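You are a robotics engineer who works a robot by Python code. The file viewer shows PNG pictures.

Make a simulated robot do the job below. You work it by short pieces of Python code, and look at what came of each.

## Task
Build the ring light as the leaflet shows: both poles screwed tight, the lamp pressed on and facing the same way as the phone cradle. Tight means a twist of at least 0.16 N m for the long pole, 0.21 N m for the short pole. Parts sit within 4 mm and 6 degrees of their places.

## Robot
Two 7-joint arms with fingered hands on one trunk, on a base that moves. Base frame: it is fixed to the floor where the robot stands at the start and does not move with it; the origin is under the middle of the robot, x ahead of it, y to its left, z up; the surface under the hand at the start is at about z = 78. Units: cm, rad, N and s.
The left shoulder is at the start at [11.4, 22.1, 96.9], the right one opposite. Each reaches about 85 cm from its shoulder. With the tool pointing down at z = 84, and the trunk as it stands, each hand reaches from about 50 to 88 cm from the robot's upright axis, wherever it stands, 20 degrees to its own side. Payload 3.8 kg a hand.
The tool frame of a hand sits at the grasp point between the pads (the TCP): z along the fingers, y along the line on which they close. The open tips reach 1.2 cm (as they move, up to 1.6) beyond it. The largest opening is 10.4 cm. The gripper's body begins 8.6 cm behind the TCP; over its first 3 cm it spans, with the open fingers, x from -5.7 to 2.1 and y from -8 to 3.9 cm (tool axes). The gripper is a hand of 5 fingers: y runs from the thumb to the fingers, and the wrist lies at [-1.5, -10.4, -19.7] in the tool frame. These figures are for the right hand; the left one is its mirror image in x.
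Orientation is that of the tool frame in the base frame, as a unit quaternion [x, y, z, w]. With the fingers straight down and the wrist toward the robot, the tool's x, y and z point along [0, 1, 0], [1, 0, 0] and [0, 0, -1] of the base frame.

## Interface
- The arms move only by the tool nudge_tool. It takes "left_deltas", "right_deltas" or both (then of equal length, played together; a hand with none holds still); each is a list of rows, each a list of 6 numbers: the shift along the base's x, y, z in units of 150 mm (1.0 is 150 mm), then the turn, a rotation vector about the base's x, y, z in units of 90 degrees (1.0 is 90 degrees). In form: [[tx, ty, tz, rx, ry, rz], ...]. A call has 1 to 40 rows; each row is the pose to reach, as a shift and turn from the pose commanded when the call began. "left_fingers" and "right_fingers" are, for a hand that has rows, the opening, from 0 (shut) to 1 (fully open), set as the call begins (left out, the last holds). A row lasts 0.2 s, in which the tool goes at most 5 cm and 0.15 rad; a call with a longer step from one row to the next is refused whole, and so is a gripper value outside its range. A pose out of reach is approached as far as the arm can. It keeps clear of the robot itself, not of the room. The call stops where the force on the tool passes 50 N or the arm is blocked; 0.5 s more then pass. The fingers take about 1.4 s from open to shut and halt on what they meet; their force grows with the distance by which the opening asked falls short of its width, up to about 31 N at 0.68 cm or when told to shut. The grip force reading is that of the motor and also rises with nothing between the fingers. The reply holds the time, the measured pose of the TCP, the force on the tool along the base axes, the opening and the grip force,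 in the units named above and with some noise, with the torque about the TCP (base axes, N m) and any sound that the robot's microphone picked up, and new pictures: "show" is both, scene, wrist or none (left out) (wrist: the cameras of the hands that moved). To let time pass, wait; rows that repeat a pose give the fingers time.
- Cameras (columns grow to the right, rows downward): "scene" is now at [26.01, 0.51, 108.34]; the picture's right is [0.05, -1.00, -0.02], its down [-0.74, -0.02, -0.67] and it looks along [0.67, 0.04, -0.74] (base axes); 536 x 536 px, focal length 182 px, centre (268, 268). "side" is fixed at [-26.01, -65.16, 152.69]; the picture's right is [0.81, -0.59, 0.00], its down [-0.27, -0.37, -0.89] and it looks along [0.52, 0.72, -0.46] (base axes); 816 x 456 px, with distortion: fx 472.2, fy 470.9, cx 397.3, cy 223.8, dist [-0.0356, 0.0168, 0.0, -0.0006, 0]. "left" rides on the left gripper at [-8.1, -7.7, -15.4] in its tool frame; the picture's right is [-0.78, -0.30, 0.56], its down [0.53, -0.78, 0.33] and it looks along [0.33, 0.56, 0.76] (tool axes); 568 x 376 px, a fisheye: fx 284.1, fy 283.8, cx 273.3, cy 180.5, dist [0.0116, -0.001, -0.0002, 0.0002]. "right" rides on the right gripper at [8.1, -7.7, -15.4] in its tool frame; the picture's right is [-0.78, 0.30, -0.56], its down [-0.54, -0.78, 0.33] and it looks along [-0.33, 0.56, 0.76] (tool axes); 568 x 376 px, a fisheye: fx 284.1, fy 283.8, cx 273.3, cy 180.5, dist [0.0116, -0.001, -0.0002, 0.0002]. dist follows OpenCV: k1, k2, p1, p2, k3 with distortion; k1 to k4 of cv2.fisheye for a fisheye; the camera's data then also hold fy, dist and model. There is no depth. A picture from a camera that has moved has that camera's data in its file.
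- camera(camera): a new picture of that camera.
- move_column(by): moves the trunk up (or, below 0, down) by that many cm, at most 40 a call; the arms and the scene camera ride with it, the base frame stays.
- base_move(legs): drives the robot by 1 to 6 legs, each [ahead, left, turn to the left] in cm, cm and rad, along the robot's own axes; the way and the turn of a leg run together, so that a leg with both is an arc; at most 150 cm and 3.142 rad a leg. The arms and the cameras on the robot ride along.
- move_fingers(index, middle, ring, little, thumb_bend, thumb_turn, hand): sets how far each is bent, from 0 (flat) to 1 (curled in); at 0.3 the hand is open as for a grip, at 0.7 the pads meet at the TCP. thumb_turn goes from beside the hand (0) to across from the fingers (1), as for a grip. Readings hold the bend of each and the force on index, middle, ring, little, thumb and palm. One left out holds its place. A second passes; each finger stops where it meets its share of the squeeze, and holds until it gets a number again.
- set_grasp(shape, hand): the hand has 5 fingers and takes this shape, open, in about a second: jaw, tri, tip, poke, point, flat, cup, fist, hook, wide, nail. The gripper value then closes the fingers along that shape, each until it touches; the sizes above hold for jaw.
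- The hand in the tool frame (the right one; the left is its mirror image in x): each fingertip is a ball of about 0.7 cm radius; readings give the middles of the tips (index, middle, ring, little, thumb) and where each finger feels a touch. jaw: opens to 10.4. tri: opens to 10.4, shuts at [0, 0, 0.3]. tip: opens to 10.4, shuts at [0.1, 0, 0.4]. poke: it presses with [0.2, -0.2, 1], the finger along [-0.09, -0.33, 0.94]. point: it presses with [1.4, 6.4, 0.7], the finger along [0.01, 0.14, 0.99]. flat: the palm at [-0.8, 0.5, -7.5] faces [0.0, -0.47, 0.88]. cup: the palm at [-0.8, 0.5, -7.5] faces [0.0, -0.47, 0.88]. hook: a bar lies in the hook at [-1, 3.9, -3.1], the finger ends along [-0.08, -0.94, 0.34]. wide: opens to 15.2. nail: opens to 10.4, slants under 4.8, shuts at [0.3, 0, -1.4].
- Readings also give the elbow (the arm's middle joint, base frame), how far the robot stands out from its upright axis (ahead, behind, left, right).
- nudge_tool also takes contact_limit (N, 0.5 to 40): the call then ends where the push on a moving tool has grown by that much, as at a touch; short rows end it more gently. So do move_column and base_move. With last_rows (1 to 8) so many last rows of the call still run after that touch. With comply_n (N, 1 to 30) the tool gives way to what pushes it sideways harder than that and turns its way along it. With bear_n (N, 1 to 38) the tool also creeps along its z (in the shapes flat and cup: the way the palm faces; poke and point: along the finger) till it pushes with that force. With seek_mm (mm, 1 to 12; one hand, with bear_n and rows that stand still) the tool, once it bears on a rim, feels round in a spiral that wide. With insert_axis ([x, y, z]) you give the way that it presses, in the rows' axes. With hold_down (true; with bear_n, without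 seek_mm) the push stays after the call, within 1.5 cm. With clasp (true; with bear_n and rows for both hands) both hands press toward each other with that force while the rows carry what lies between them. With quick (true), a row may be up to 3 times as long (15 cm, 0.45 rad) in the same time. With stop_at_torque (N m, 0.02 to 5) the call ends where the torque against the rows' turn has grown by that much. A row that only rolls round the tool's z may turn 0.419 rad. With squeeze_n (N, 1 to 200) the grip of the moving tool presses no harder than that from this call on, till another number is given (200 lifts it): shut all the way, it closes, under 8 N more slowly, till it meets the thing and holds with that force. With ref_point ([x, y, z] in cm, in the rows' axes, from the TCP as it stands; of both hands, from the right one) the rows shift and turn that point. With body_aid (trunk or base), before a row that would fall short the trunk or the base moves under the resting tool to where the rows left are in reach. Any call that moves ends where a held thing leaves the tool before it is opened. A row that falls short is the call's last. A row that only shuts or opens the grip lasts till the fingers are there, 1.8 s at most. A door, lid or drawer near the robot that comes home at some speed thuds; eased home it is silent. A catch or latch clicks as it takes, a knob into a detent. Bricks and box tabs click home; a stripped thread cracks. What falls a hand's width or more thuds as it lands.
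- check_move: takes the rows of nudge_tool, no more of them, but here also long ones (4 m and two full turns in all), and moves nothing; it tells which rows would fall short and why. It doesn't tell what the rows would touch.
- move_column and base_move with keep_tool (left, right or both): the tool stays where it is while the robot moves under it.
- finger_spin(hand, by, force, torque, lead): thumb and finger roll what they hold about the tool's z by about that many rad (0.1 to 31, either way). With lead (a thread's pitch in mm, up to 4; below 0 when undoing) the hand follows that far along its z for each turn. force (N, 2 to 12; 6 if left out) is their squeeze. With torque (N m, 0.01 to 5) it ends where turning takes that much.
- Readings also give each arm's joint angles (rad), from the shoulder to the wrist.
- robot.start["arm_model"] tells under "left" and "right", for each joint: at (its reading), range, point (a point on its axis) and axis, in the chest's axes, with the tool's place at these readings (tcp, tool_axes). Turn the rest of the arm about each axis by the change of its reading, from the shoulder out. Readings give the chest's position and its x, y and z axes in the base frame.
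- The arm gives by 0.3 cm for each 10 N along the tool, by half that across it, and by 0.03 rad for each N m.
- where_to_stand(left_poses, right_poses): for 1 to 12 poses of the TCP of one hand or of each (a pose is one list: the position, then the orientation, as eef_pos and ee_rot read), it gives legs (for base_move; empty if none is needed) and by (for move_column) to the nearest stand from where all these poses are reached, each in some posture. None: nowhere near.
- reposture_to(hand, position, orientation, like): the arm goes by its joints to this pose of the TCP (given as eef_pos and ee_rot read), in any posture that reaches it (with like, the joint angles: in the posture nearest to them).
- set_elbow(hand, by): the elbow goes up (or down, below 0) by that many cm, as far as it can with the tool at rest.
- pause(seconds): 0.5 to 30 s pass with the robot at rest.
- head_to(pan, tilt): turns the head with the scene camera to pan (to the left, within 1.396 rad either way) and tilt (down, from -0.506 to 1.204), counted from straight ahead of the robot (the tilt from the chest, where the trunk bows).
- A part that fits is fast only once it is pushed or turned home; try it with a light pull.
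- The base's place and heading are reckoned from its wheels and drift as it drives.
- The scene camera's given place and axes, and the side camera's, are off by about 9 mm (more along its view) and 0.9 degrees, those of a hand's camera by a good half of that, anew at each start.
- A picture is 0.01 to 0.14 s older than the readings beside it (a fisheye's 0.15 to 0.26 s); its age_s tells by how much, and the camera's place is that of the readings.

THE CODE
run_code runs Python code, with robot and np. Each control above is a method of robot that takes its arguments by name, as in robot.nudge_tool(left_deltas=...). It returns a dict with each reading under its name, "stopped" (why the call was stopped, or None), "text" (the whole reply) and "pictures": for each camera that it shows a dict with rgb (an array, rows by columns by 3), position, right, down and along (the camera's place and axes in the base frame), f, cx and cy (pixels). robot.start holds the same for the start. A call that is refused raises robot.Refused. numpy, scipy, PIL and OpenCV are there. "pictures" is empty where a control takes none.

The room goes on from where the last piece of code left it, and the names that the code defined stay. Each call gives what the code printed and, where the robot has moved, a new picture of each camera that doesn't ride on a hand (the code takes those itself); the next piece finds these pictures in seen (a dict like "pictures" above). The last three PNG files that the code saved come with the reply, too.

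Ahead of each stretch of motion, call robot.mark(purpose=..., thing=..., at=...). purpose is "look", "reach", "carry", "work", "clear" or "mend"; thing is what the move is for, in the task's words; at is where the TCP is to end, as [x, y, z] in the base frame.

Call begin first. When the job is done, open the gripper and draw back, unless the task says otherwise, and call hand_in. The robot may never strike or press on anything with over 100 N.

Request:
begin()

```text
The code runs in /workdir/runs/start0.
time_s: 0.0
left_eef_pos: [54.12, 28.85, 104.12]
left_ee_rot: [0.707, 0.707, -0.001, 0.0]
left_wrist_force: [-0.3, 0.0, 0.5]
left_torque: [0.01, 0.0, 0.0]
left_finger_gap: 10.4
left_grip_force: 0.0
left_shape: jaw
left_bend: [0.3, 0.3, 0.3, 0.3, 0.3, 0.97]
left_finger forces: [0.1, 0.0, 0.0, 0.0, 0.0, 0.0]
left_fingertips: [[-0.56, 5.78, 0.28], [1.04, 5.85, 0.33], [2.74, 6.04, 0.06], [4.31, 5.76, -1.9], [-0.01, -5.83, 0.18]]
left_joint angles: [1.84, 0.932, -0.548, 1.817, 1.216, -2.011, 0.581]
left_elbow: [30.35, 44.78, 97.39]
right_eef_pos: [58.25, -20.69, 108.09]
right_ee_rot: [0.707, 0.707, 0.0, 0.0]
right_wrist_force: [0.3, -0.1, 0.1]
right_torque: [-0.01, 0.03, -0.02]
right_finger_gap: 10.37
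right_grip_force: 0.0
right_shape: jaw
right_bend: [0.3, 0.3, 0.3, 0.3, 0.3, 0.97]
right_finger forces: [0.0, 0.0, 0.0, 0.1, 0.0, 0.0]
right_fingertips: [[0.71, 5.85, 0.31], [-1.11, 5.9, 0.38], [-2.83, 5.83, 0.02], [-4.28, 5.71, -1.82], [-0.02, -5.96, 0.25]]
right_joint angles: [2.128, 0.698, -0.833, 1.585, -1.948, 1.974, -2.466]
right_elbow: [34.7, -39.18, 103.26]
trunk travel left (down, up): [-7.5, 38.1]
robot x, y, heading: [0.02, 0.08, 0.001]
stands out: [65.8, 31.6, 52.6, 47.2]
chest position: [7.73, 0.13, 98.42]
chest axes: [[0.9294, 0.0, -0.369], [0.0, 1.0, 0.0], [0.369, 0.0, 0.9294]]
head pan, tilt: [0.049, 0.456]
at 0 s; pictures: scene, side
```

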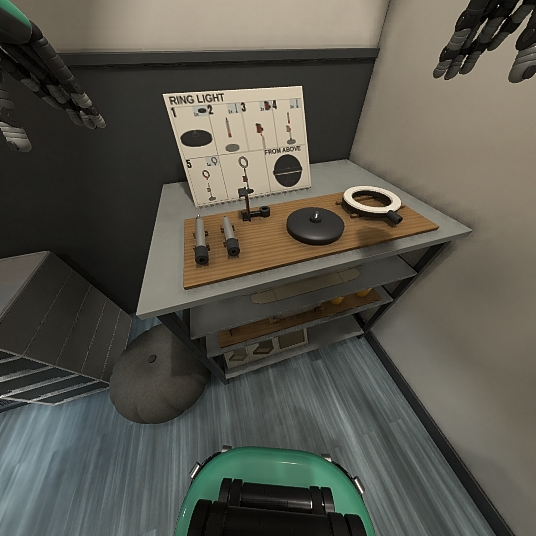

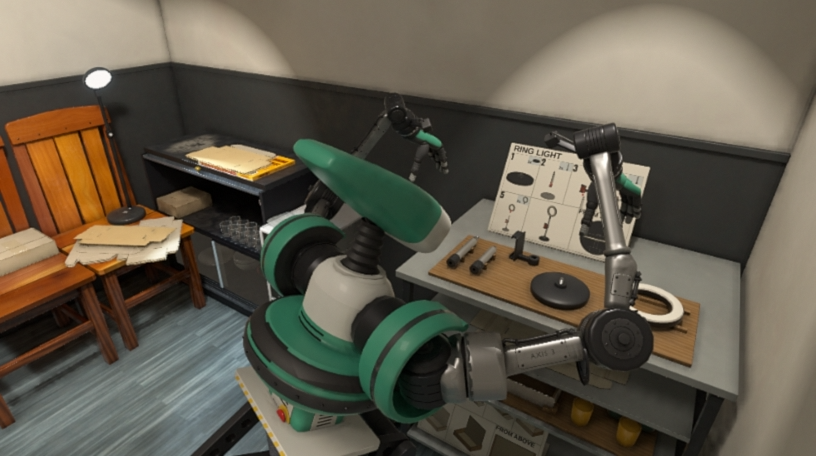

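```python
from PIL import Image
import cv2, os
print(robot.start.keys())
P=robot.start['pictures']
for k,v in P.items(): print(k,{a:(b if a!='rgb' else b.shape) for a,b in v.items()})
def save(img,name,box=None,scale=1):
    im=Image.fromarray(np.asarray(img).astype(np.uint8))
    if box: im=im.crop(box)
    im=im.resize((int(im.width*scale),int(im.height*scale)),Image.LANCZOS)
    im.save(name)
save(P['scene']['rgb'],'a.png',(150,75,330,215),6)
save(P['scene']['rgb'],'b.png',(170,170,450,300),4)
save(P['side']['rgb'],'c.png',(420,130,720,370),4)
print(robot.start['arm_model'])
```

```text
dict_keys(['stopped', 'text', 'time_s', 'left_eef_pos', 'left_ee_rot', 'left_wrist_force', 'left_torque', 'left_finger_gap', 'left_grip_force', 'left_shape', 'left_bend', 'left_finger forces', 'left_fingertips', 'left_joint angles', 'left_elbow', 'right_eef_pos', 'right_ee_rot', 'right_wrist_force', 'right_torque', 'right_finger_gap', 'right_grip_force', 'right_shape', 'right_bend', 'right_finger forces', 'right_fingertips', 'right_joint angles', 'right_elbow', 'trunk travel left (down, up)', 'robot x, y, heading', 'stands out', 'chest position', 'chest axes', 'head pan, tilt', 'pictures', 'arm_model'])
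scene {'position': array([ 26.01,   0.51, 108.34]), 'right': array([ 0.0459, -0.9988, -0.0182]), 'down': array([-0.7403, -0.0218, -0.672 ]), 'along': array([ 0.6707,  0.0443, -0.7404]), 'f': 182.5, 'cx': 268.0, 'cy': 268.0, 'age_s': 0.118, 'rgb': (536, 536, 3)}
right {'position': array([ 50.29, -12.56, 123.68]), 'right': array([ 0.2969, -0.7762,  0.5562]), 'down': array([-0.7772, -0.5348, -0.3315]), 'along': array([ 0.5548, -0.3339, -0.762 ]), 'f': 284.1, 'cx': 273.3, 'cy': 180.5, 'fy': 283.8, 'dist': array([ 0.0116, -0.001 , -0.0002,  0.0002]), 'model': 'fisheye', 'age_s': 0.192, 'rgb': (376, 568, 3)}
left {'position': array([ 46.41,  20.93, 119.53]), 'right': array([-0.2953, -0.7764, -0.5567]), 'down': array([-0.7783,  0.5335, -0.3311]), 'along': array([ 0.5541,  0.3355, -0.7618]), 'f': 284.1, 'cx': 273.3, 'cy': 180.5, 'fy': 283.8, 'dist': array([ 0.0116, -0.001 , -0.0002,  0.0002]), 'model': 'fisheye', 'age_s': 0.206, 'rgb': (376, 568, 3)}
side {'position': array([-26.01, -65.16, 152.69]), 'right': array([ 0.808 , -0.5891,  0.    ]), 'down': array([-0.2685, -0.3683, -0.8901]), 'along': array([ 0.5244,  0.7192, -0.4558]), 'f': 472.2, 'cx': 397.3, 'cy': 223.8, 'fy': 470.9, 'dist': array([-0.0356,  0.0168,  0.    , -0.0006,  0.    ]), 'model': 'radial', 'age_s': 0.106, 'rgb': (456, 816, 3)}
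{'left': {'at': [1.8401, 0.93235, -0.54803, 1.81706, 1.21667, -2.0101, 0.58119], 'range': [[-1.15192, 2.96706], [-0.40143, 2.56563], [-2.56563, 2.56563], [0.03491, 2.51327], [-2.86234, 2.86234], [-2.00713, 2.00713], [-3.00197, 3.00197]], 'point': [[3.95, 15.2, 0.01], [3.95, 22.11, 0.01], [8.99, 29.14, 1.41], [21.25, 44.64, 7.41], [23.34, 41.51, 17.65], [24.02, 30.42, 36.99], [28.72, 30.42, 34.13]], 'axis': [[0.0, -1.0, 0.0], [-0.2664, 0.0, 0.9639], [-0.5743, -0.8031, -0.1588], [0.7995, -0.5086, -0.3196], [-0.0306, 0.4969, -0.8673], [-0.2854, -0.8359, -0.4689], [-0.854, -0.0003, 0.5203]], 'slides': [False, False, False, False, False, False, False], 'tcp': [41.01, 28.93, 22.51], 'tool_axes': [[-0.0004, 1.0, -0.0001], [0.9295, 0.0004, 0.3689], [0.3689, 0.0001, -0.9295]]}, 'right': {'at': [2.12721, 0.69831, -0.83165, 1.58424, -1.94849, 1.97414, -2.46702], 'range': [[-1.15192, 2.96706], [-0.40143, 2.56563], [-2.56563, 2.56563], [0.03491, 2.51327], [-2.86234, 2.86234], [-2.00713, 2.00713], [-3.00197, 3.00197]], 'point': [[3.95, -15.21, 0.01], [3.95, -22.11, 0.01], [9.65, -27.75, 3.56], [23.08, -39.21, 14.27], [25.41, -35.06, 24.08], [26.28, -22.25, 42.31], [30.97, -22.25, 39.45]], 'axis': [[0.0, -1.0, 0.0], [0.5284, 0.0, -0.849], [0.6502, -0.643, 0.4047], [-0.7583, -0.516, 0.3985], [0.0387, 0.5746, 0.8175], [-0.3253, 0.7808, -0.5334], [0.8538, 0.0001, -0.5206]], 'slides': [False, False, False, False, False, False, False], 'tcp': [43.26, -20.75, 27.82], 'tool_axes': [[-0.0002, 1.0, -0.0001], [0.9296, 0.0002, 0.3686], [0.3686, -0.0001, -0.9296]]}}
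at 0 s; pictures: a.png, b.png, c.png
```

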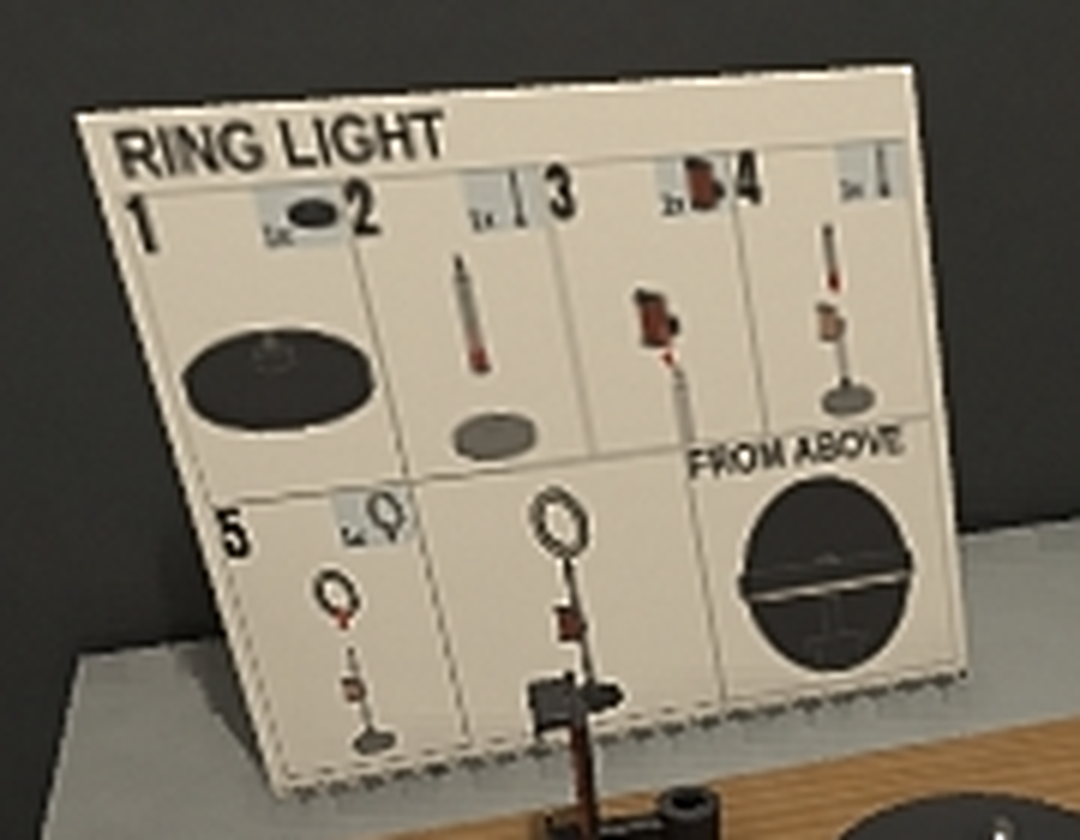

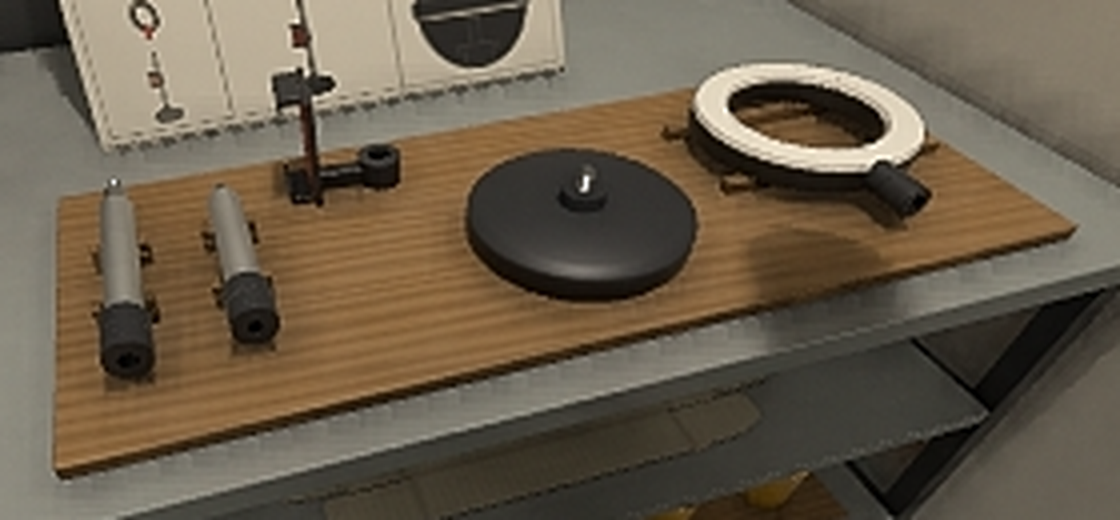

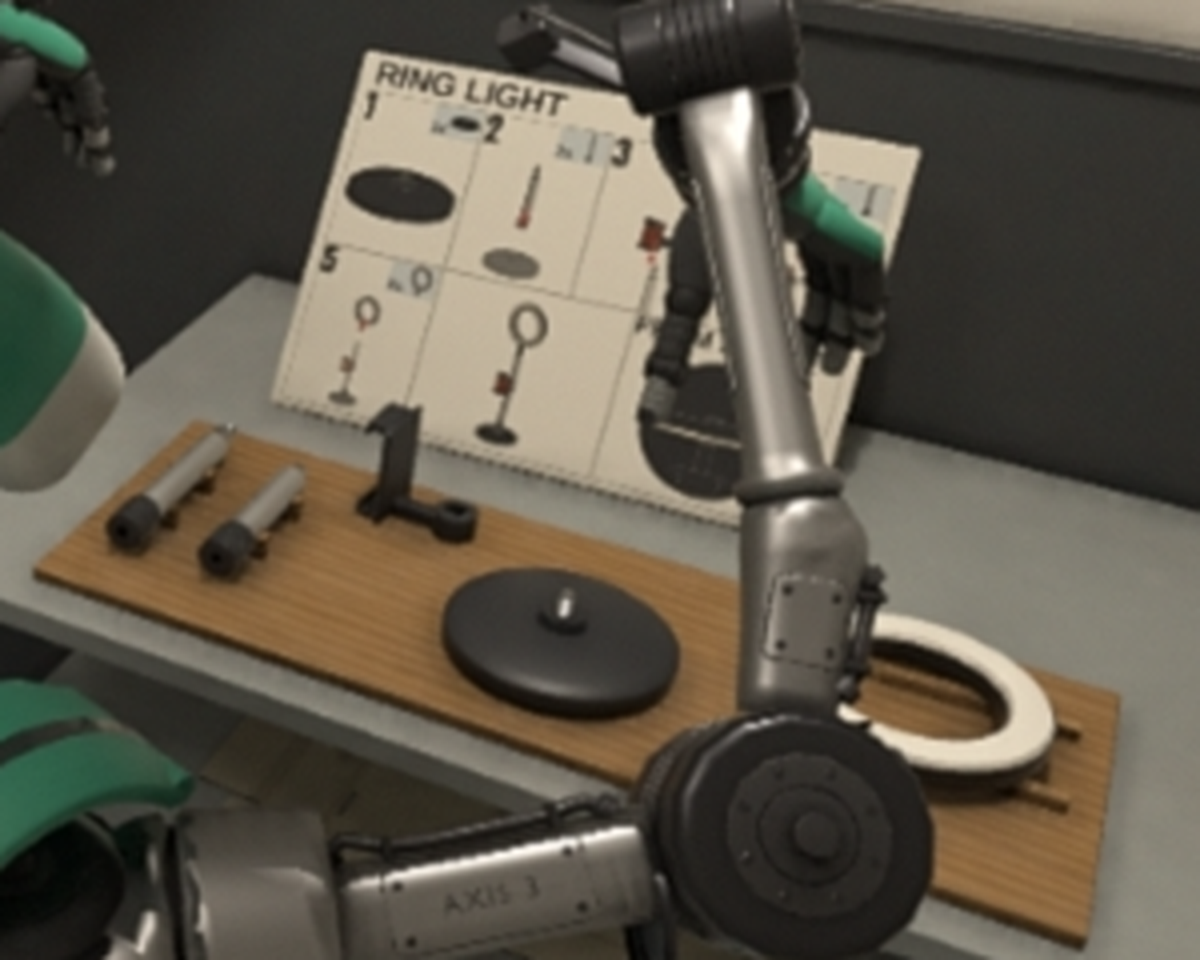

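```python
save(P['left']['rgb'],'a.png',None,2)
save(P['right']['rgb'],'b.png',None,2)
```

```text
at 0 s; pictures: a.png, b.png
```

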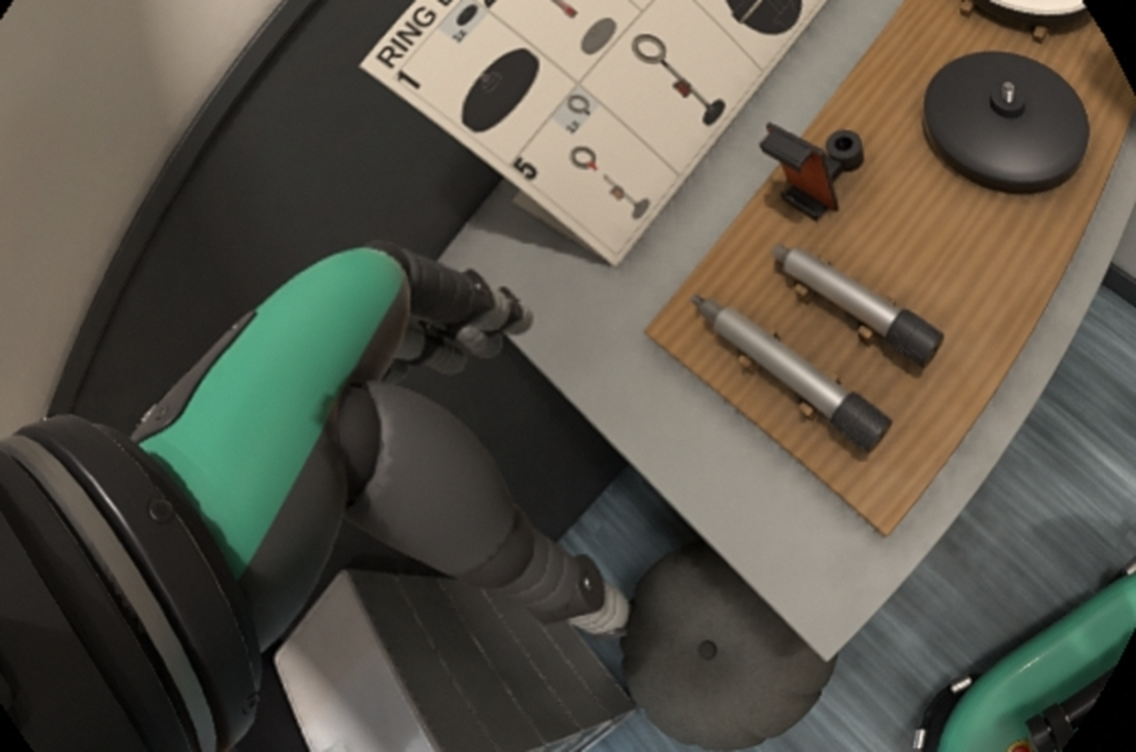

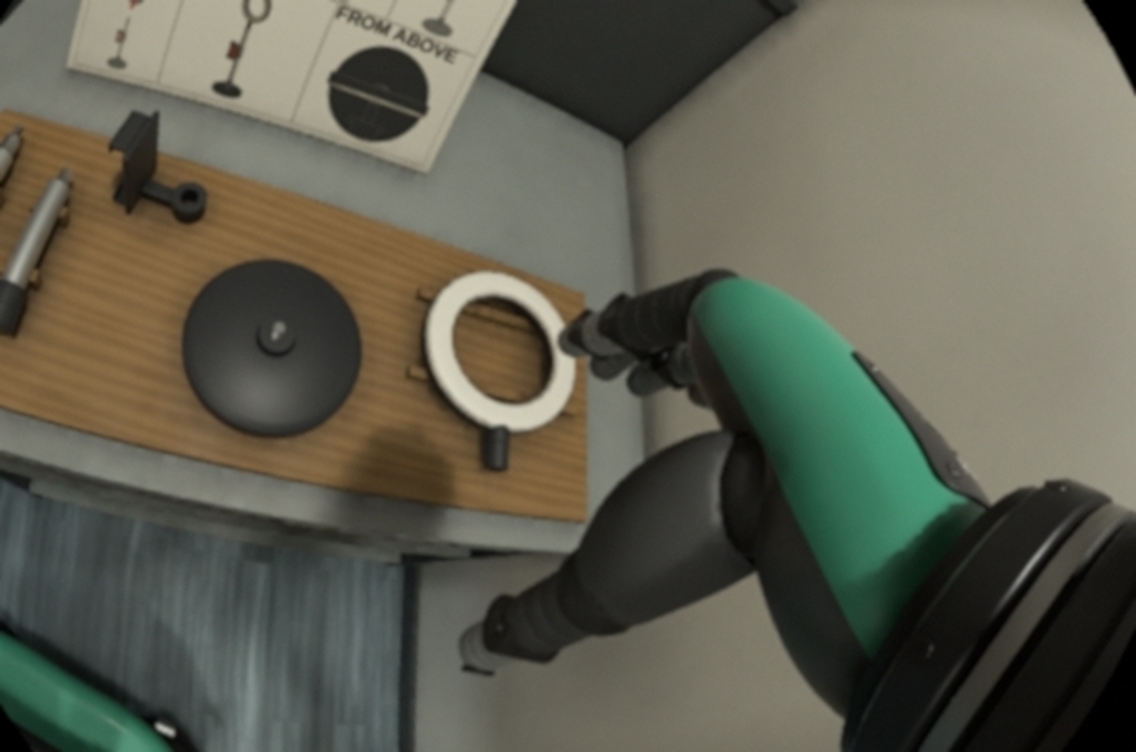

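```python
from scipy.spatial.transform import Rotation as R
from scipy.optimize import least_squares
np.set_printoptions(precision=3,suppress=True,linewidth=150)
def shot(cam,n=4):
    acc=None
    for i in range(n):
        r=robot.camera(camera=cam)
        p=r['pictures'][cam]
        acc=p['rgb'].astype(float) if acc is None else acc+p['rgb']
    p=dict(p); p['rgb']=(acc/n).round().astype(np.uint8)
    return p
def ray(p,u,v):
    K=np.array([[p['f'],0,p['cx']],[0,p.get('fy',p['f']),p['cy']],[0,0,1]])
    pt=np.array([[[u,v]]],float)
    if p.get('model')=='fisheye':
        x=(u-K[0,2])/K[0,0]; y=(v-K[1,2])/K[1,1]; td=np.hypot(x,y); t=td
        k=p['dist']
        for i in range(10): t=td/(1+k[0]*t**2+k[1]*t**4+k[2]*t**6+k[3]*t**8)
        s=np.sin(t)/max(td,1e-9); d=np.array([x*s,y*s,np.cos(t)])
    elif p.get('model')=='radial':
        x,y=cv2.undistortPoints(pt,K,np.array(p['dist']))[0,0]; d=np.array([x,y,1])
    else:
        d=np.array([(u-K[0,2])/K[0,0],(v-K[1,2])/K[1,1],1])
    d=d[0]*p['right']+d[1]*p['down']+d[2]*p['along']
    return np.array(p['position'],float),d/np.linalg.norm(d)
def proj(p,X):
    X=np.atleast_2d(X)-p['position']
    c=np.stack([X@p['right'],X@p['down'],X@p['along']],1)
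    if p.get('model')=='fisheye':
        r=np.hypot(c[:,0],c[:,1]); t=np.arctan2(r,c[:,2]); k=p['dist']
        td=t*(1+k[0]*t**2+k[1]*t**4+k[2]*t**6+k[3]*t**8)
        x=c[:,0]/r*td; y=c[:,1]/r*td
    else:
        x=c[:,0]/c[:,2]; y=c[:,1]/c[:,2]
        if p.get('model')=='radial':
            k1,k2,p1,p2,k3=p['dist']; r2=x*x+y*y; s=1+k1*r2+k2*r2**2+k3*r2**3
            x,y=x*s+2*p1*x*y+p2*(r2+2*x*x), y*s+p1*(r2+2*y*y)+2*p2*x*y
    return np.stack([p['f']*x+p['cx'],p.get('fy',p['f'])*y+p['cy']],1)
def onz(p,u,v,z):
    o,d=ray(p,u,v); return o+d*(z-o[2])/d[2]
def tri(obs):
    A=np.zeros((3,3)); b=np.zeros(3); rs=[]
    for p,u,v in obs:
        o,d=ray(p,u,v); M=np.eye(3)-np.outer(d,d); A+=M; b+=M@o; rs.append((o,M))
    X=np.linalg.solve(A,b)
    return X,[round(float(np.linalg.norm(M@(X-o))),2) for o,M in rs]
from PIL import ImageDraw
def zoom(p,name,box,scale,pts=None,step=10,gamma=1.0,lines=None):
    rgb=p['rgb'] if isinstance(p,dict) else p
    rgb=(255*(rgb/255.)**gamma).astype(np.uint8)
    im=Image.fromarray(rgb).crop(box)
    im=im.resize((int(im.width*scale),int(im.height*scale)),Image.BICUBIC)
    d=ImageDraw.Draw(im)
    # pixel centre convention: pixel i centre at coordinate i
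    f=lambda u,v:((u-box[0]+.5)*scale,(v-box[1]+.5)*scale)
    for u in range((box[0]//step+1)*step,box[2],step):
        x,_=f(u,0); d.line([(x,0),(x,8)],fill=(255,255,0)); d.text((x+2,8),str(u),fill=(255,255,0))
    for v in range((box[1]//step+1)*step,box[3],step):
        _,y=f(0,v); d.line([(0,y),(8,y)],fill=(255,255,0)); d.text((10,y-5),str(v),fill=(255,255,0))
    if pts is not None:
        for u,v in pts:
            x,y=f(u,v); d.ellipse([x-1.5,y-1.5,x+1.5,y+1.5],fill=(0,255,0))
    if lines is not None:
        for L in lines: d.line([f(u,v) for u,v in L],fill=(0,255,255))
    im.save(name)
S0={c:shot(c,6) for c in ['scene','side','left','right']}
zoom(S0['left'],'a.png',(330,10,560,240),5,gamma=0.7)
zoom(S0['right'],'b.png',(0,40,310,250),4,gamma=0.7)
zoom(S0['scene'],'c.png',(180,170,420,280),5,gamma=0.7)
```

```text
at 0 s; pictures: a.png, b.png, c.png
```

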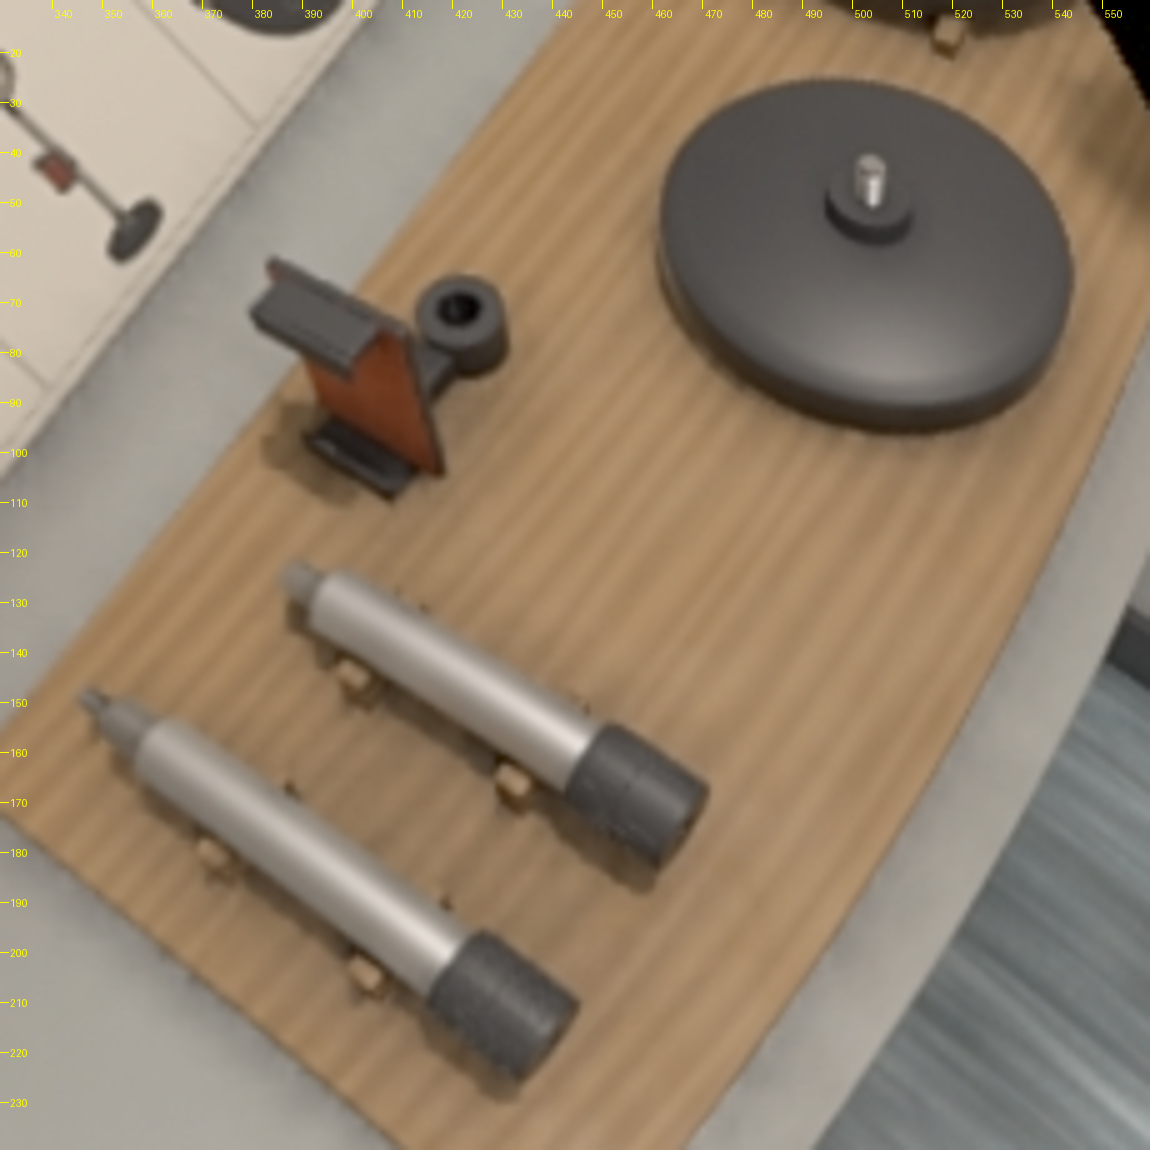

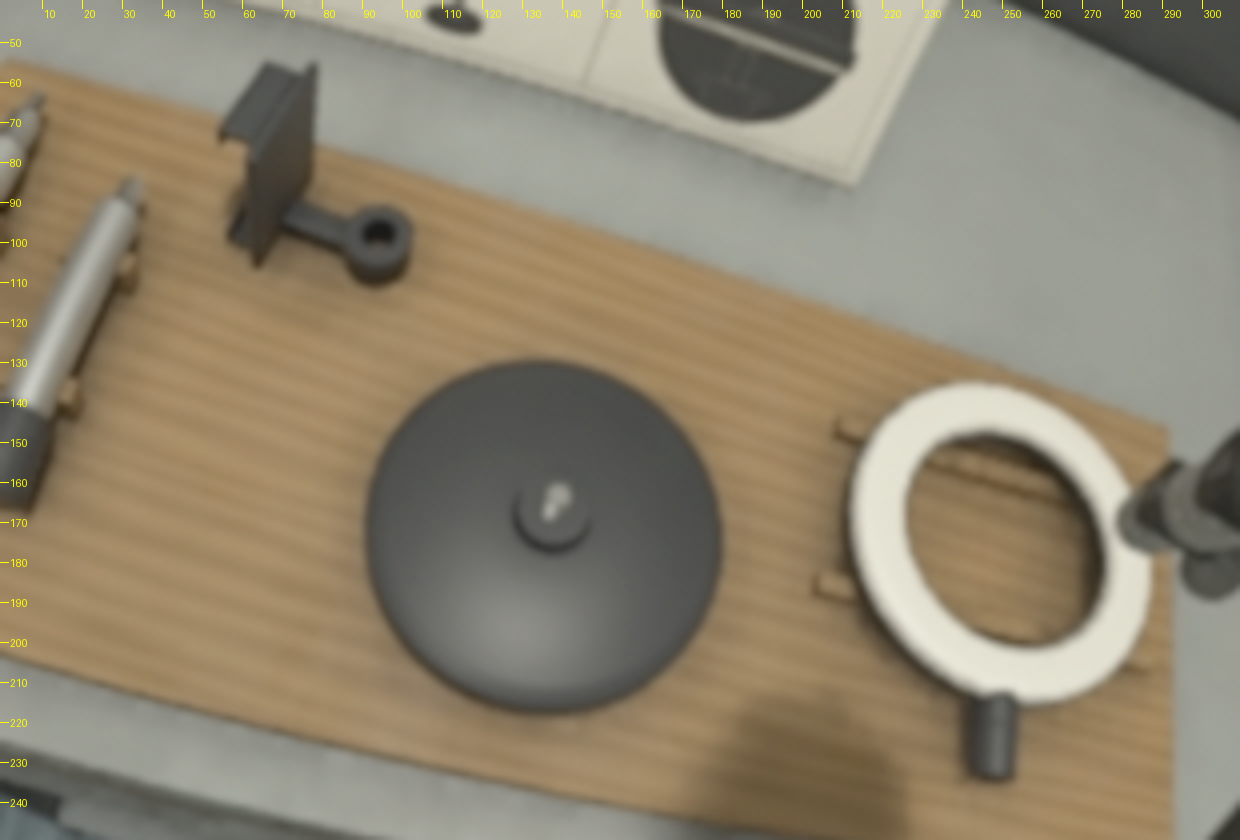

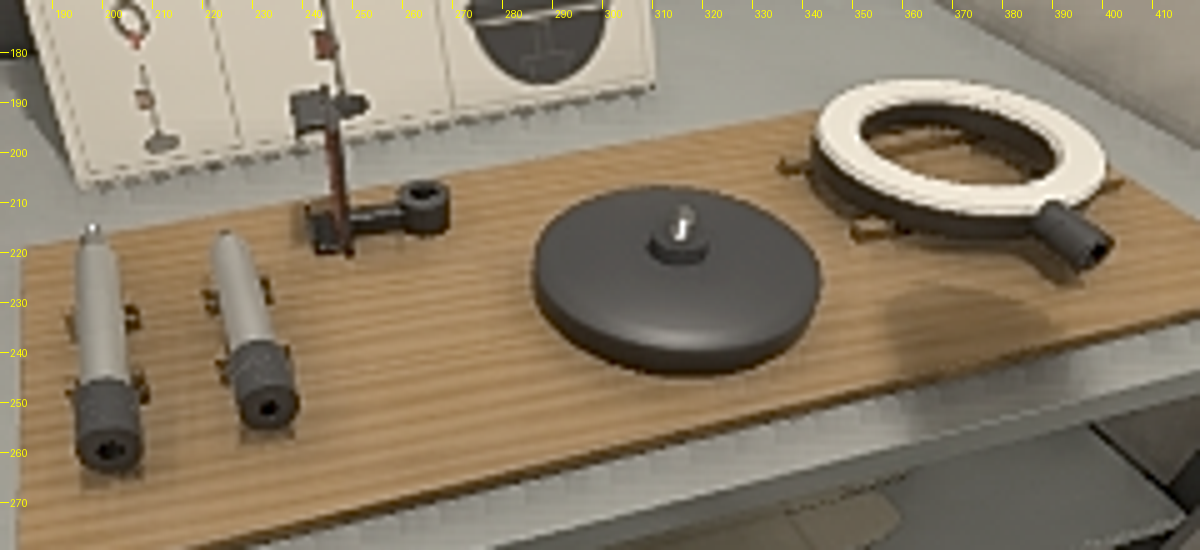

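```python
zoom(S0['side'],'a.png',(425,225,605,320),7,gamma=0.7)
zoom(S0['side'],'b.png',(480,135,660,265),7,gamma=0.8)
zoom(S0['right'],'c.png',(20,0,260,95),5,gamma=0.6)
```

```text
at 0 s; pictures: a.png, b.png, c.png
```

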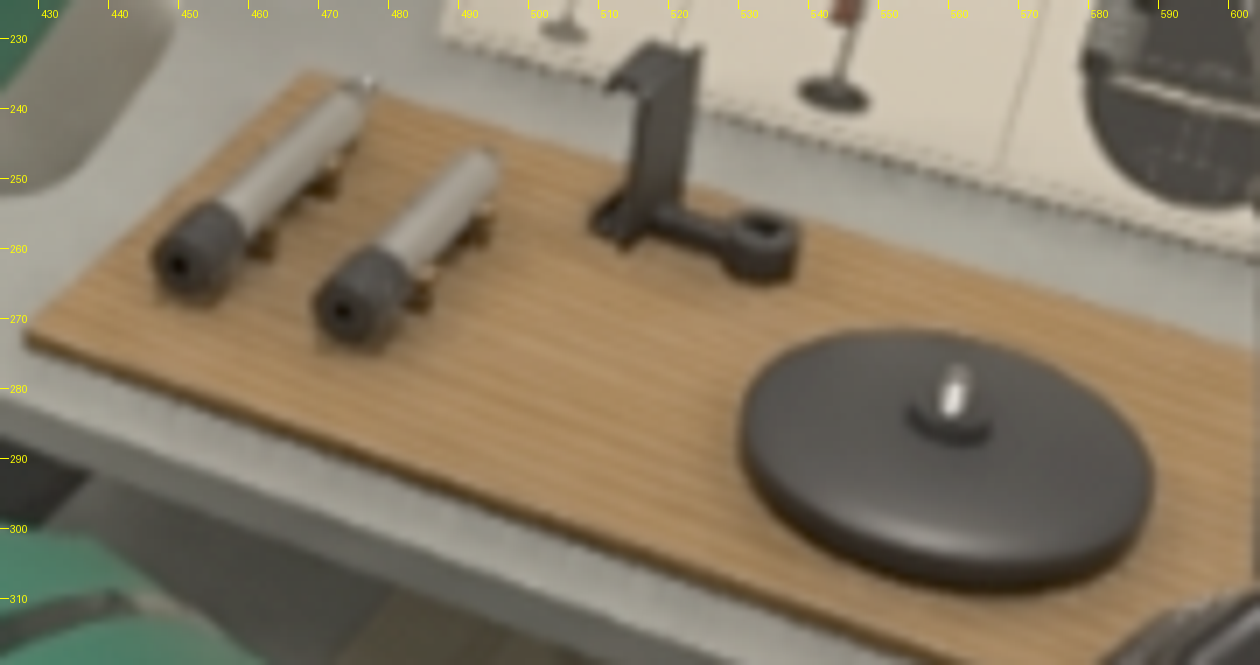

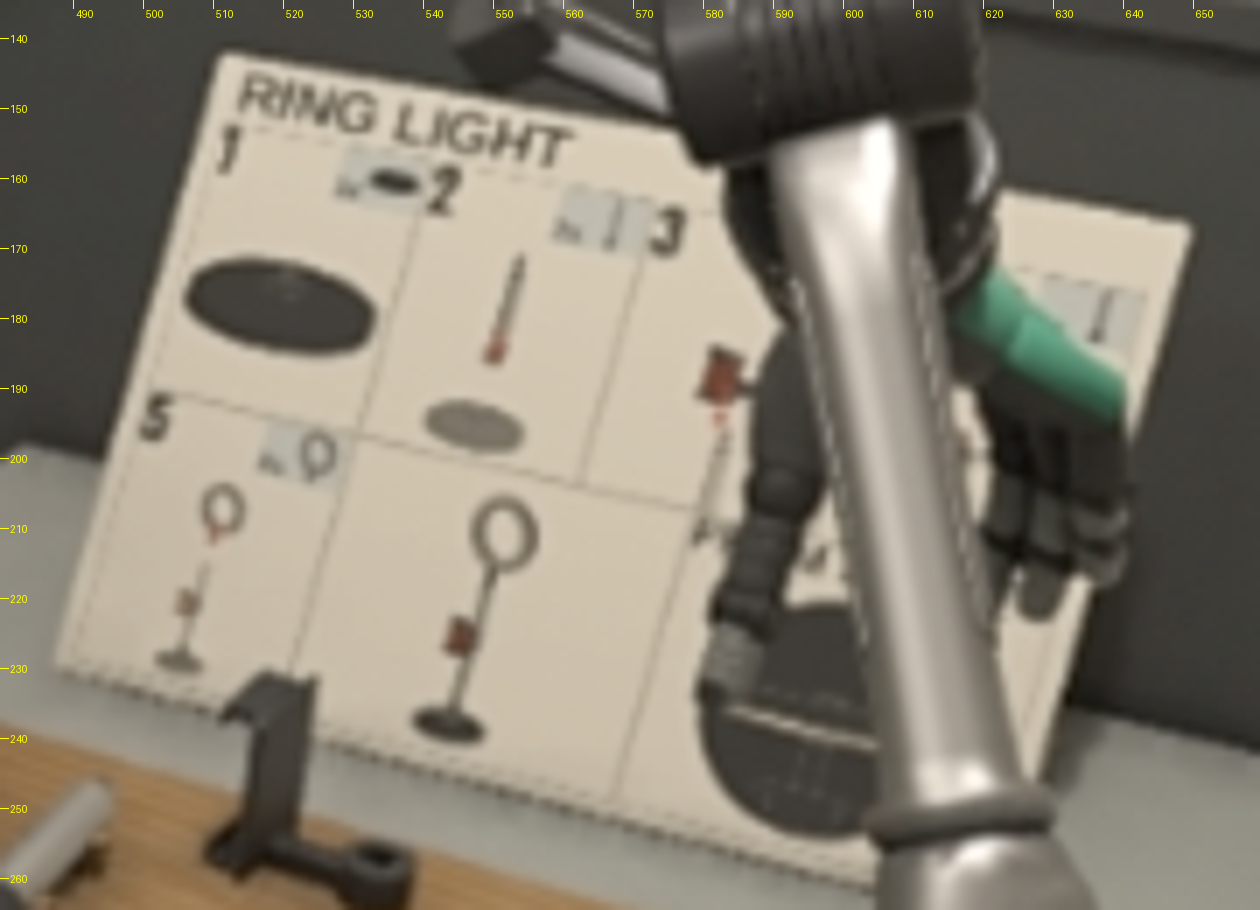

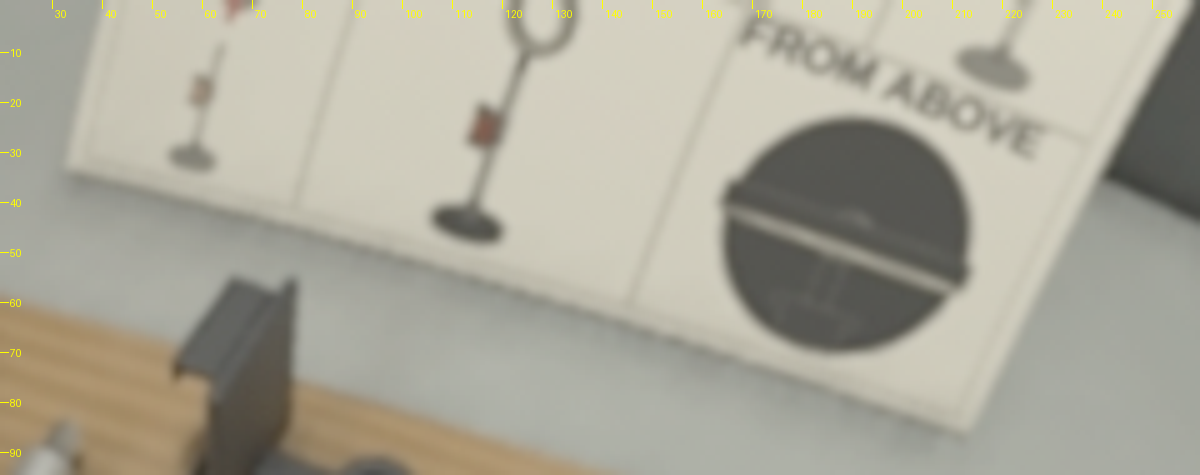

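```python
obs={
'stud':dict(left=(503.6,42.3),right=(139.2,162.5),scene=(316.6,212),side=(561.3,277.8)),
'cring':dict(left=(421.3,71.3),right=(94.3,97.7),scene=(264.3,208),side=(533.8,256.7)),
'bFL':dict(left=(322.5,165.3),scene=(184.3,219),side=(469,234.2)),
'bNL':dict(left=(442.5,266.5),scene=(183.5,287),side=(428,272.3)),
'bFR':dict(right=(292,146.5),side=(699.3,303)),
'bNR':dict(right=(292.7,259.5),side=(690.3,364),scene=(438.3,226.5)),
'Lsock':dict(scene=(201.3,259.3),side=(450,262.2),left=(438.7,218)),
'Ssock':dict(scene=(233.2,251),side=(473.5,269),left=(466,175)),
'Ltip':dict(left=(346.5,148.7),scene=(198,215.3),side=(477.5,236),right=(9.5,64)),
'Stip':dict(left=(387.5,124),right=(32.5,85),scene=(224.5,216),side=(494.5,246)),
'lfBL':dict(scene=(196,207.3),left=(307,132.3),right=(33,33.5),side=(487.5,230)),
'lfBR':dict(scene=(310.5,187.5),right=(213,85.7)),
'lfTL':dict(scene=(162.3,93.6),left=(179.3,33),side=(511,142)),
'lfTR':dict(scene=(301.7,85.5),side=(650,166.5)),
'lampsock':dict(scene=(398.5,219.7),right=(247,233)),
'cTopNear':dict(left=(410,75.5),right=(61.5,78),side=(515.5,238),scene=(246,193.5)),
'cTopFar':dict(left=(384,61.5),right=(78,55.3),side=(524.5,231)),
'cBotNear':dict(left=(417.5,104),right=(64,105.7),side=(513.8,259.8),scene=(249.3,220.5)),
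}
for k,o in obs.items():
    print(k,*tri([(S0[c],*uv) for c,uv in o.items()]))
def adj(p,x):
    q=dict(p); Rm=R.from_rotvec(x[3:6]).as_matrix()
    q['position']=p['position']+x[:3]
    for a in ['right','down','along']: q[a]=Rm@p[a]
    return q
cams=['scene','side','left','right']; names=list(obs)
sig={'scene':(0.6,0.009),'side':(0.6,0.009),'left':(0.3,0.005),'right':(0.3,0.005)}
def res(x):
    r=[]
    C={c:adj(S0[c],x[6*i:6*i+6]) for i,c in enumerate(cams)}
    for i,c in enumerate(cams):
        r+=list(x[6*i:6*i+3]/sig[c][0])+list(x[6*i+3:6*i+6]/sig[c][1])
    for j,k in enumerate(names):
        X=x[24+3*j:27+3*j]
        for c,uv in obs[k].items(): r+=list((proj(C[c],X)[0]-uv)/0.6)
    z=[x[24+3*names.index(k)+2] for k in ['bFL','bNL','bFR','bNR']]
    r+=list((np.array(z)-np.mean(z))/0.05)
    return np.array(r)
x0=np.concatenate([np.zeros(24)]+[tri([(S0[c],*uv) for c,uv in obs[k].items()])[0] for k in names])
sol=least_squares(res,x0,loss='soft_l1')
print(sol.x[:24].reshape(4,6)); print(np.abs(sol.fun).max(), np.sqrt(np.mean(sol.fun**2)))
PT={k:sol.x[24+3*j:27+3*j] for j,k in enumerate(names)}
for k in PT: print(k,PT[k])
C0={c:adj(S0[c],sol.x[6*i:6*i+6]) for i,c in enumerate(cams)}
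```

```text
stud [68.511 -8.368 83.882] [1.05, 0.54, 1.23, 0.97]
cring [74.831  5.319 81.282] [0.9, 0.67, 1.16, 1.07]
bFL [71.992 28.895 79.422] [0.35, 1.29, 1.07]
bNL [48.106 20.442 78.475] [0.61, 1.03, 1.06]
bFR [ 92.221 -32.717  80.881] [0.16, 0.16]
bNR [ 68.911 -41.619  79.82 ] [0.32, 0.53, 0.8]
Lsock [53.797 17.731 81.092] [1.17, 1.05, 0.53]
Ssock [56.601 11.23  81.145] [1.21, 0.97, 0.56]
Ltip [70.325 23.475 81.481] [0.79, 1.07, 1.25, 0.83]
Stip [69.754 15.873 81.689] [0.84, 0.72, 1.11, 1.13]
lfBL [80.168 28.351 78.471] [1.3, 0.88, 0.73, 1.25]
lfBR [ 95.521 -11.342  77.665] [0.5, 0.5]
lfTL [ 93.865  33.961 104.78 ] [1.35, 0.18, 1.37]
lfTR [107.565  -5.749 105.173] [1.09, 1.09]
lampsock [ 68.562 -30.42   81.208] [0.4, 0.4]
cTopNear [70.929  9.453 87.165] [0.76, 0.65, 0.97, 0.95]
cTopFar [76.004 11.004 87.337] [0.44, 1.02, 0.66]
cBotNear [71.153  9.389 79.49 ] [0.87, 0.7, 1.12, 1.13]
[[ 0.373  0.379 -0.109  0.003  0.     0.01 ]
 [-0.126  0.007 -0.001 -0.007  0.007 -0.006]
 [-0.739 -0.086  0.132 -0.004  0.006 -0.001]
 [ 0.357  0.    -0.099  0.006 -0.001 -0.001]]
2.4637911932275816 0.48606177140320317
stud [68.773 -8.509 83.18 ]
cring [75.229  5.31  80.409]
bFL [72.175 29.027 78.248]
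bNL [47.697 20.101 78.229]
bFR [ 94.699 -33.419  78.247]
bNR [ 70.25  -42.219  78.237]
Lsock [53.48  17.468 80.557]
Ssock [56.355 10.972 80.558]
Ltip [70.725 23.724 80.522]
Stip [70.084 15.986 80.824]
lfBL [80.897 28.825 77.309]
lfBR [ 96.97  -10.696  76.879]
lfTL [ 94.653  34.329 103.869]
lfTR [110.147  -5.277 103.913]
lampsock [ 69.158 -29.903  80.968]
cTopNear [71.253  9.451 86.415]
cTopFar [76.497 10.723 86.232]
cBotNear [71.487  9.422 78.592]
at 0 s; pictures: none, as the robot has not moved
```

```python
dv=(PT['bFL']-PT['bNL']+PT['bFR']-PT['bNR']); dv[2]=0; dv/=np.linalg.norm(dv); ev=np.array([-dv[1],dv[0],0]); Z=np.array([0,0,1.])
print('d',dv,np.degrees(np.arctan2(dv[1],dv[0])))
L=C0['left']; Rr=C0['right']; Sc=C0['scene']; Sd=C0['side']
def along(p,uv,o,a):
    X=onz(p,*uv,o[2]); return (X-o)@a
for nm,o,pts in [('long',PT['Lsock'],[(438.7,218),(421,203),(362.5,158),(352,152),(346.5,148.7),(372,181),(403,204)]),('short',PT['Ssock'],[(466,175),(448,162),(395.5,129.5),(387.5,124),(400,145),(432,166)])]:
    print(nm,[round(along(L,uv,o,dv),2) for uv in pts],[round(along(L,uv,o,ev),2) for uv in pts])
def wid(p,a,b,X):
    return np.linalg.norm(ray(p,*a)[1]-ray(p,*b)[1])*np.linalg.norm(X-p['position'])
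print('knurl',wid(L,(445,210.5),(433,226),PT['Lsock']),'tube',wid(L,(421.5,198),(415.5,208),PT['Lsock']+3*dv),'spig',wid(L,(359.5,152),(354.5,159.5),PT['Ltip']-2*dv))
print('stud',wid(L,(500.6,45),(506.6,45),PT['stud']),'boss',wid(L,(494.5,49),(512,52),PT['stud']),'cring',wid(L,(412.5,71),(430,72),PT['cring']),wid(L,(417,71),(425.5,71.5),PT['cring']))
print('base',wid(Rr,(90.5,172),(180,173),PT['stud']-[0,0,3]))
def circ(c,r,ax=Z,n=40):
    a=np.cross(ax,[0.3,0.5,0.8]); a/=np.linalg.norm(a); b=np.cross(ax,a)
    t=np.linspace(0,2*np.pi,n); return np.array(c)+r*(np.outer(np.cos(t),a)+np.outer(np.sin(t),b))
# lamp face
ro=[(244,135),(212,167),(258,215),(287,185),(221,194),(268,143),(220,145),(278,206)]
ri=[(246,147.5),(226,167),(257,201),(275.5,180),(233,188),(266,155.5)]
so=[(366,185.5),(342.5,196),(400.5,201.5),(378,212.3),(355,208),(390,190.5),(349,188.5)]
si=[(351.5,195.5),(390.5,200.5),(367,190),(377,206.3)]
def rl(x):
    r=[]
    for p,pts,rad in [(Rr,ro,x[3]),(Rr,ri,x[4]),(Sc,so,x[3]),(Sc,si,x[4])]:
        for uv in pts: r.append(np.linalg.norm(onz(p,*uv,x[2])[:2]-x[:2])-rad)
    return r
s=least_squares(rl,[79,-27,82,7.5,5]); print('lamp',s.x,np.round(s.fun,2)); LAMP=s.x
print('lamp sock rel',(PT['lampsock']-LAMP[:3])@np.array([dv,ev,Z]).T)
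print('wall',onz(Sc,366,336,0)@np.array([dv,ev]).T,onz(Sc,500,520,0)@np.array([dv,ev]).T)
print('table',[onz(Sc,*uv,77.3)@np.array([dv,ev]).T for uv in [(136,315),(472,229),(349,159),(163,184)]])
for k in PT: print(k,PT[k]@np.array([dv,ev,Z]).T)
st=PT['stud']
ls=[circ([st[0],st[1],78.24],7.5),circ([st[0],st[1],79.8],7.5),circ([st[0],st[1],81.8],1.6),circ([st[0],st[1],83.2],.45),circ(LAMP[:3],LAMP[3]),circ(LAMP[:3],LAMP[4]),circ(LAMP[:3]-[0,0,2],LAMP[3])]
zoom(Sc,'a.png',(275,175,415,255),9,gamma=0.7,lines=[proj(Sc,l) for l in ls])
zoom(L,'b.png',(450,10,560,110),9,gamma=0.7,lines=[proj(L,l) for l in ls])
```

```text
d [0.94  0.341 0.   ] 19.915950471517352
long [np.float64(0.01), np.float64(3.3), np.float64(14.99), np.float64(17.16), np.float64(18.35), np.float64(11.26), np.float64(5.27)] [np.float64(-0.01), np.float64(-0.11), np.float64(-0.25), np.float64(-0.06), np.float64(0.02), np.float64(1.72), np.float64(1.56)]
short [np.float64(0.01), np.float64(3.24), np.float64(13.06), np.float64(14.78), np.float64(10.84), np.float64(4.82)] [np.float64(-0.02), np.float64(-0.08), np.float64(0.06), np.float64(-0.05), np.float64(1.8), np.float64(1.76)]
knurl 2.6168821173252934 tube 1.5989051985085934 spig 1.4332778618909556
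stud 1.041494295661198 boss 3.0315794110452248 cring 3.0619187566722923 1.4872164118042264
base 14.693141423197412
lamp [ 80.051 -26.246  81.396   8.16    5.312] [-0.2  -0.06 -0.06 -0.11 -0.04  0.24 -0.22 -0.2  -0.07  0.09  0.17 -0.06  0.12  0.18  0.19 -0.01 -0.25  0.03  0.49  0.56 -0.35  0.17 -0.02 -0.27
 -0.29]
lamp sock rel [-11.487   0.272  -0.427]
wall [ 50.045 -73.8  ] [-19.023 -77.267]
table [array([48.332, 11.577]), array([ 48.902, -72.785]), array([108.654, -73.668]), array([109.118,  11.67 ])]
stud [ 61.761 -31.427  83.18 ]
cring [ 72.539 -20.634  80.409]
bFL [77.746  2.706 78.248]
bNL [51.691  2.651 78.229]
bFR [ 77.651 -63.679  78.247]
bNR [ 51.667 -63.624  78.237]
Lsock [56.232 -1.794 80.557]
Ssock [56.722 -8.881 80.558]
Ltip [74.576 -1.787 80.522]
Stip [71.338 -8.844 80.824]
lfBL [85.878 -0.456 77.309]
lfBR [ 87.527 -43.088  76.879]
lfTL [100.686   0.033 103.869]
lfTR [101.762 -42.482 103.913]
lampsock [ 54.835 -51.673  80.968]
cTopNear [ 70.211 -15.386  86.415]
cTopFar [ 75.575 -15.977  86.232]
cBotNear [ 70.421 -15.493  78.592]
at 0 s; pictures: a.png, b.png
```

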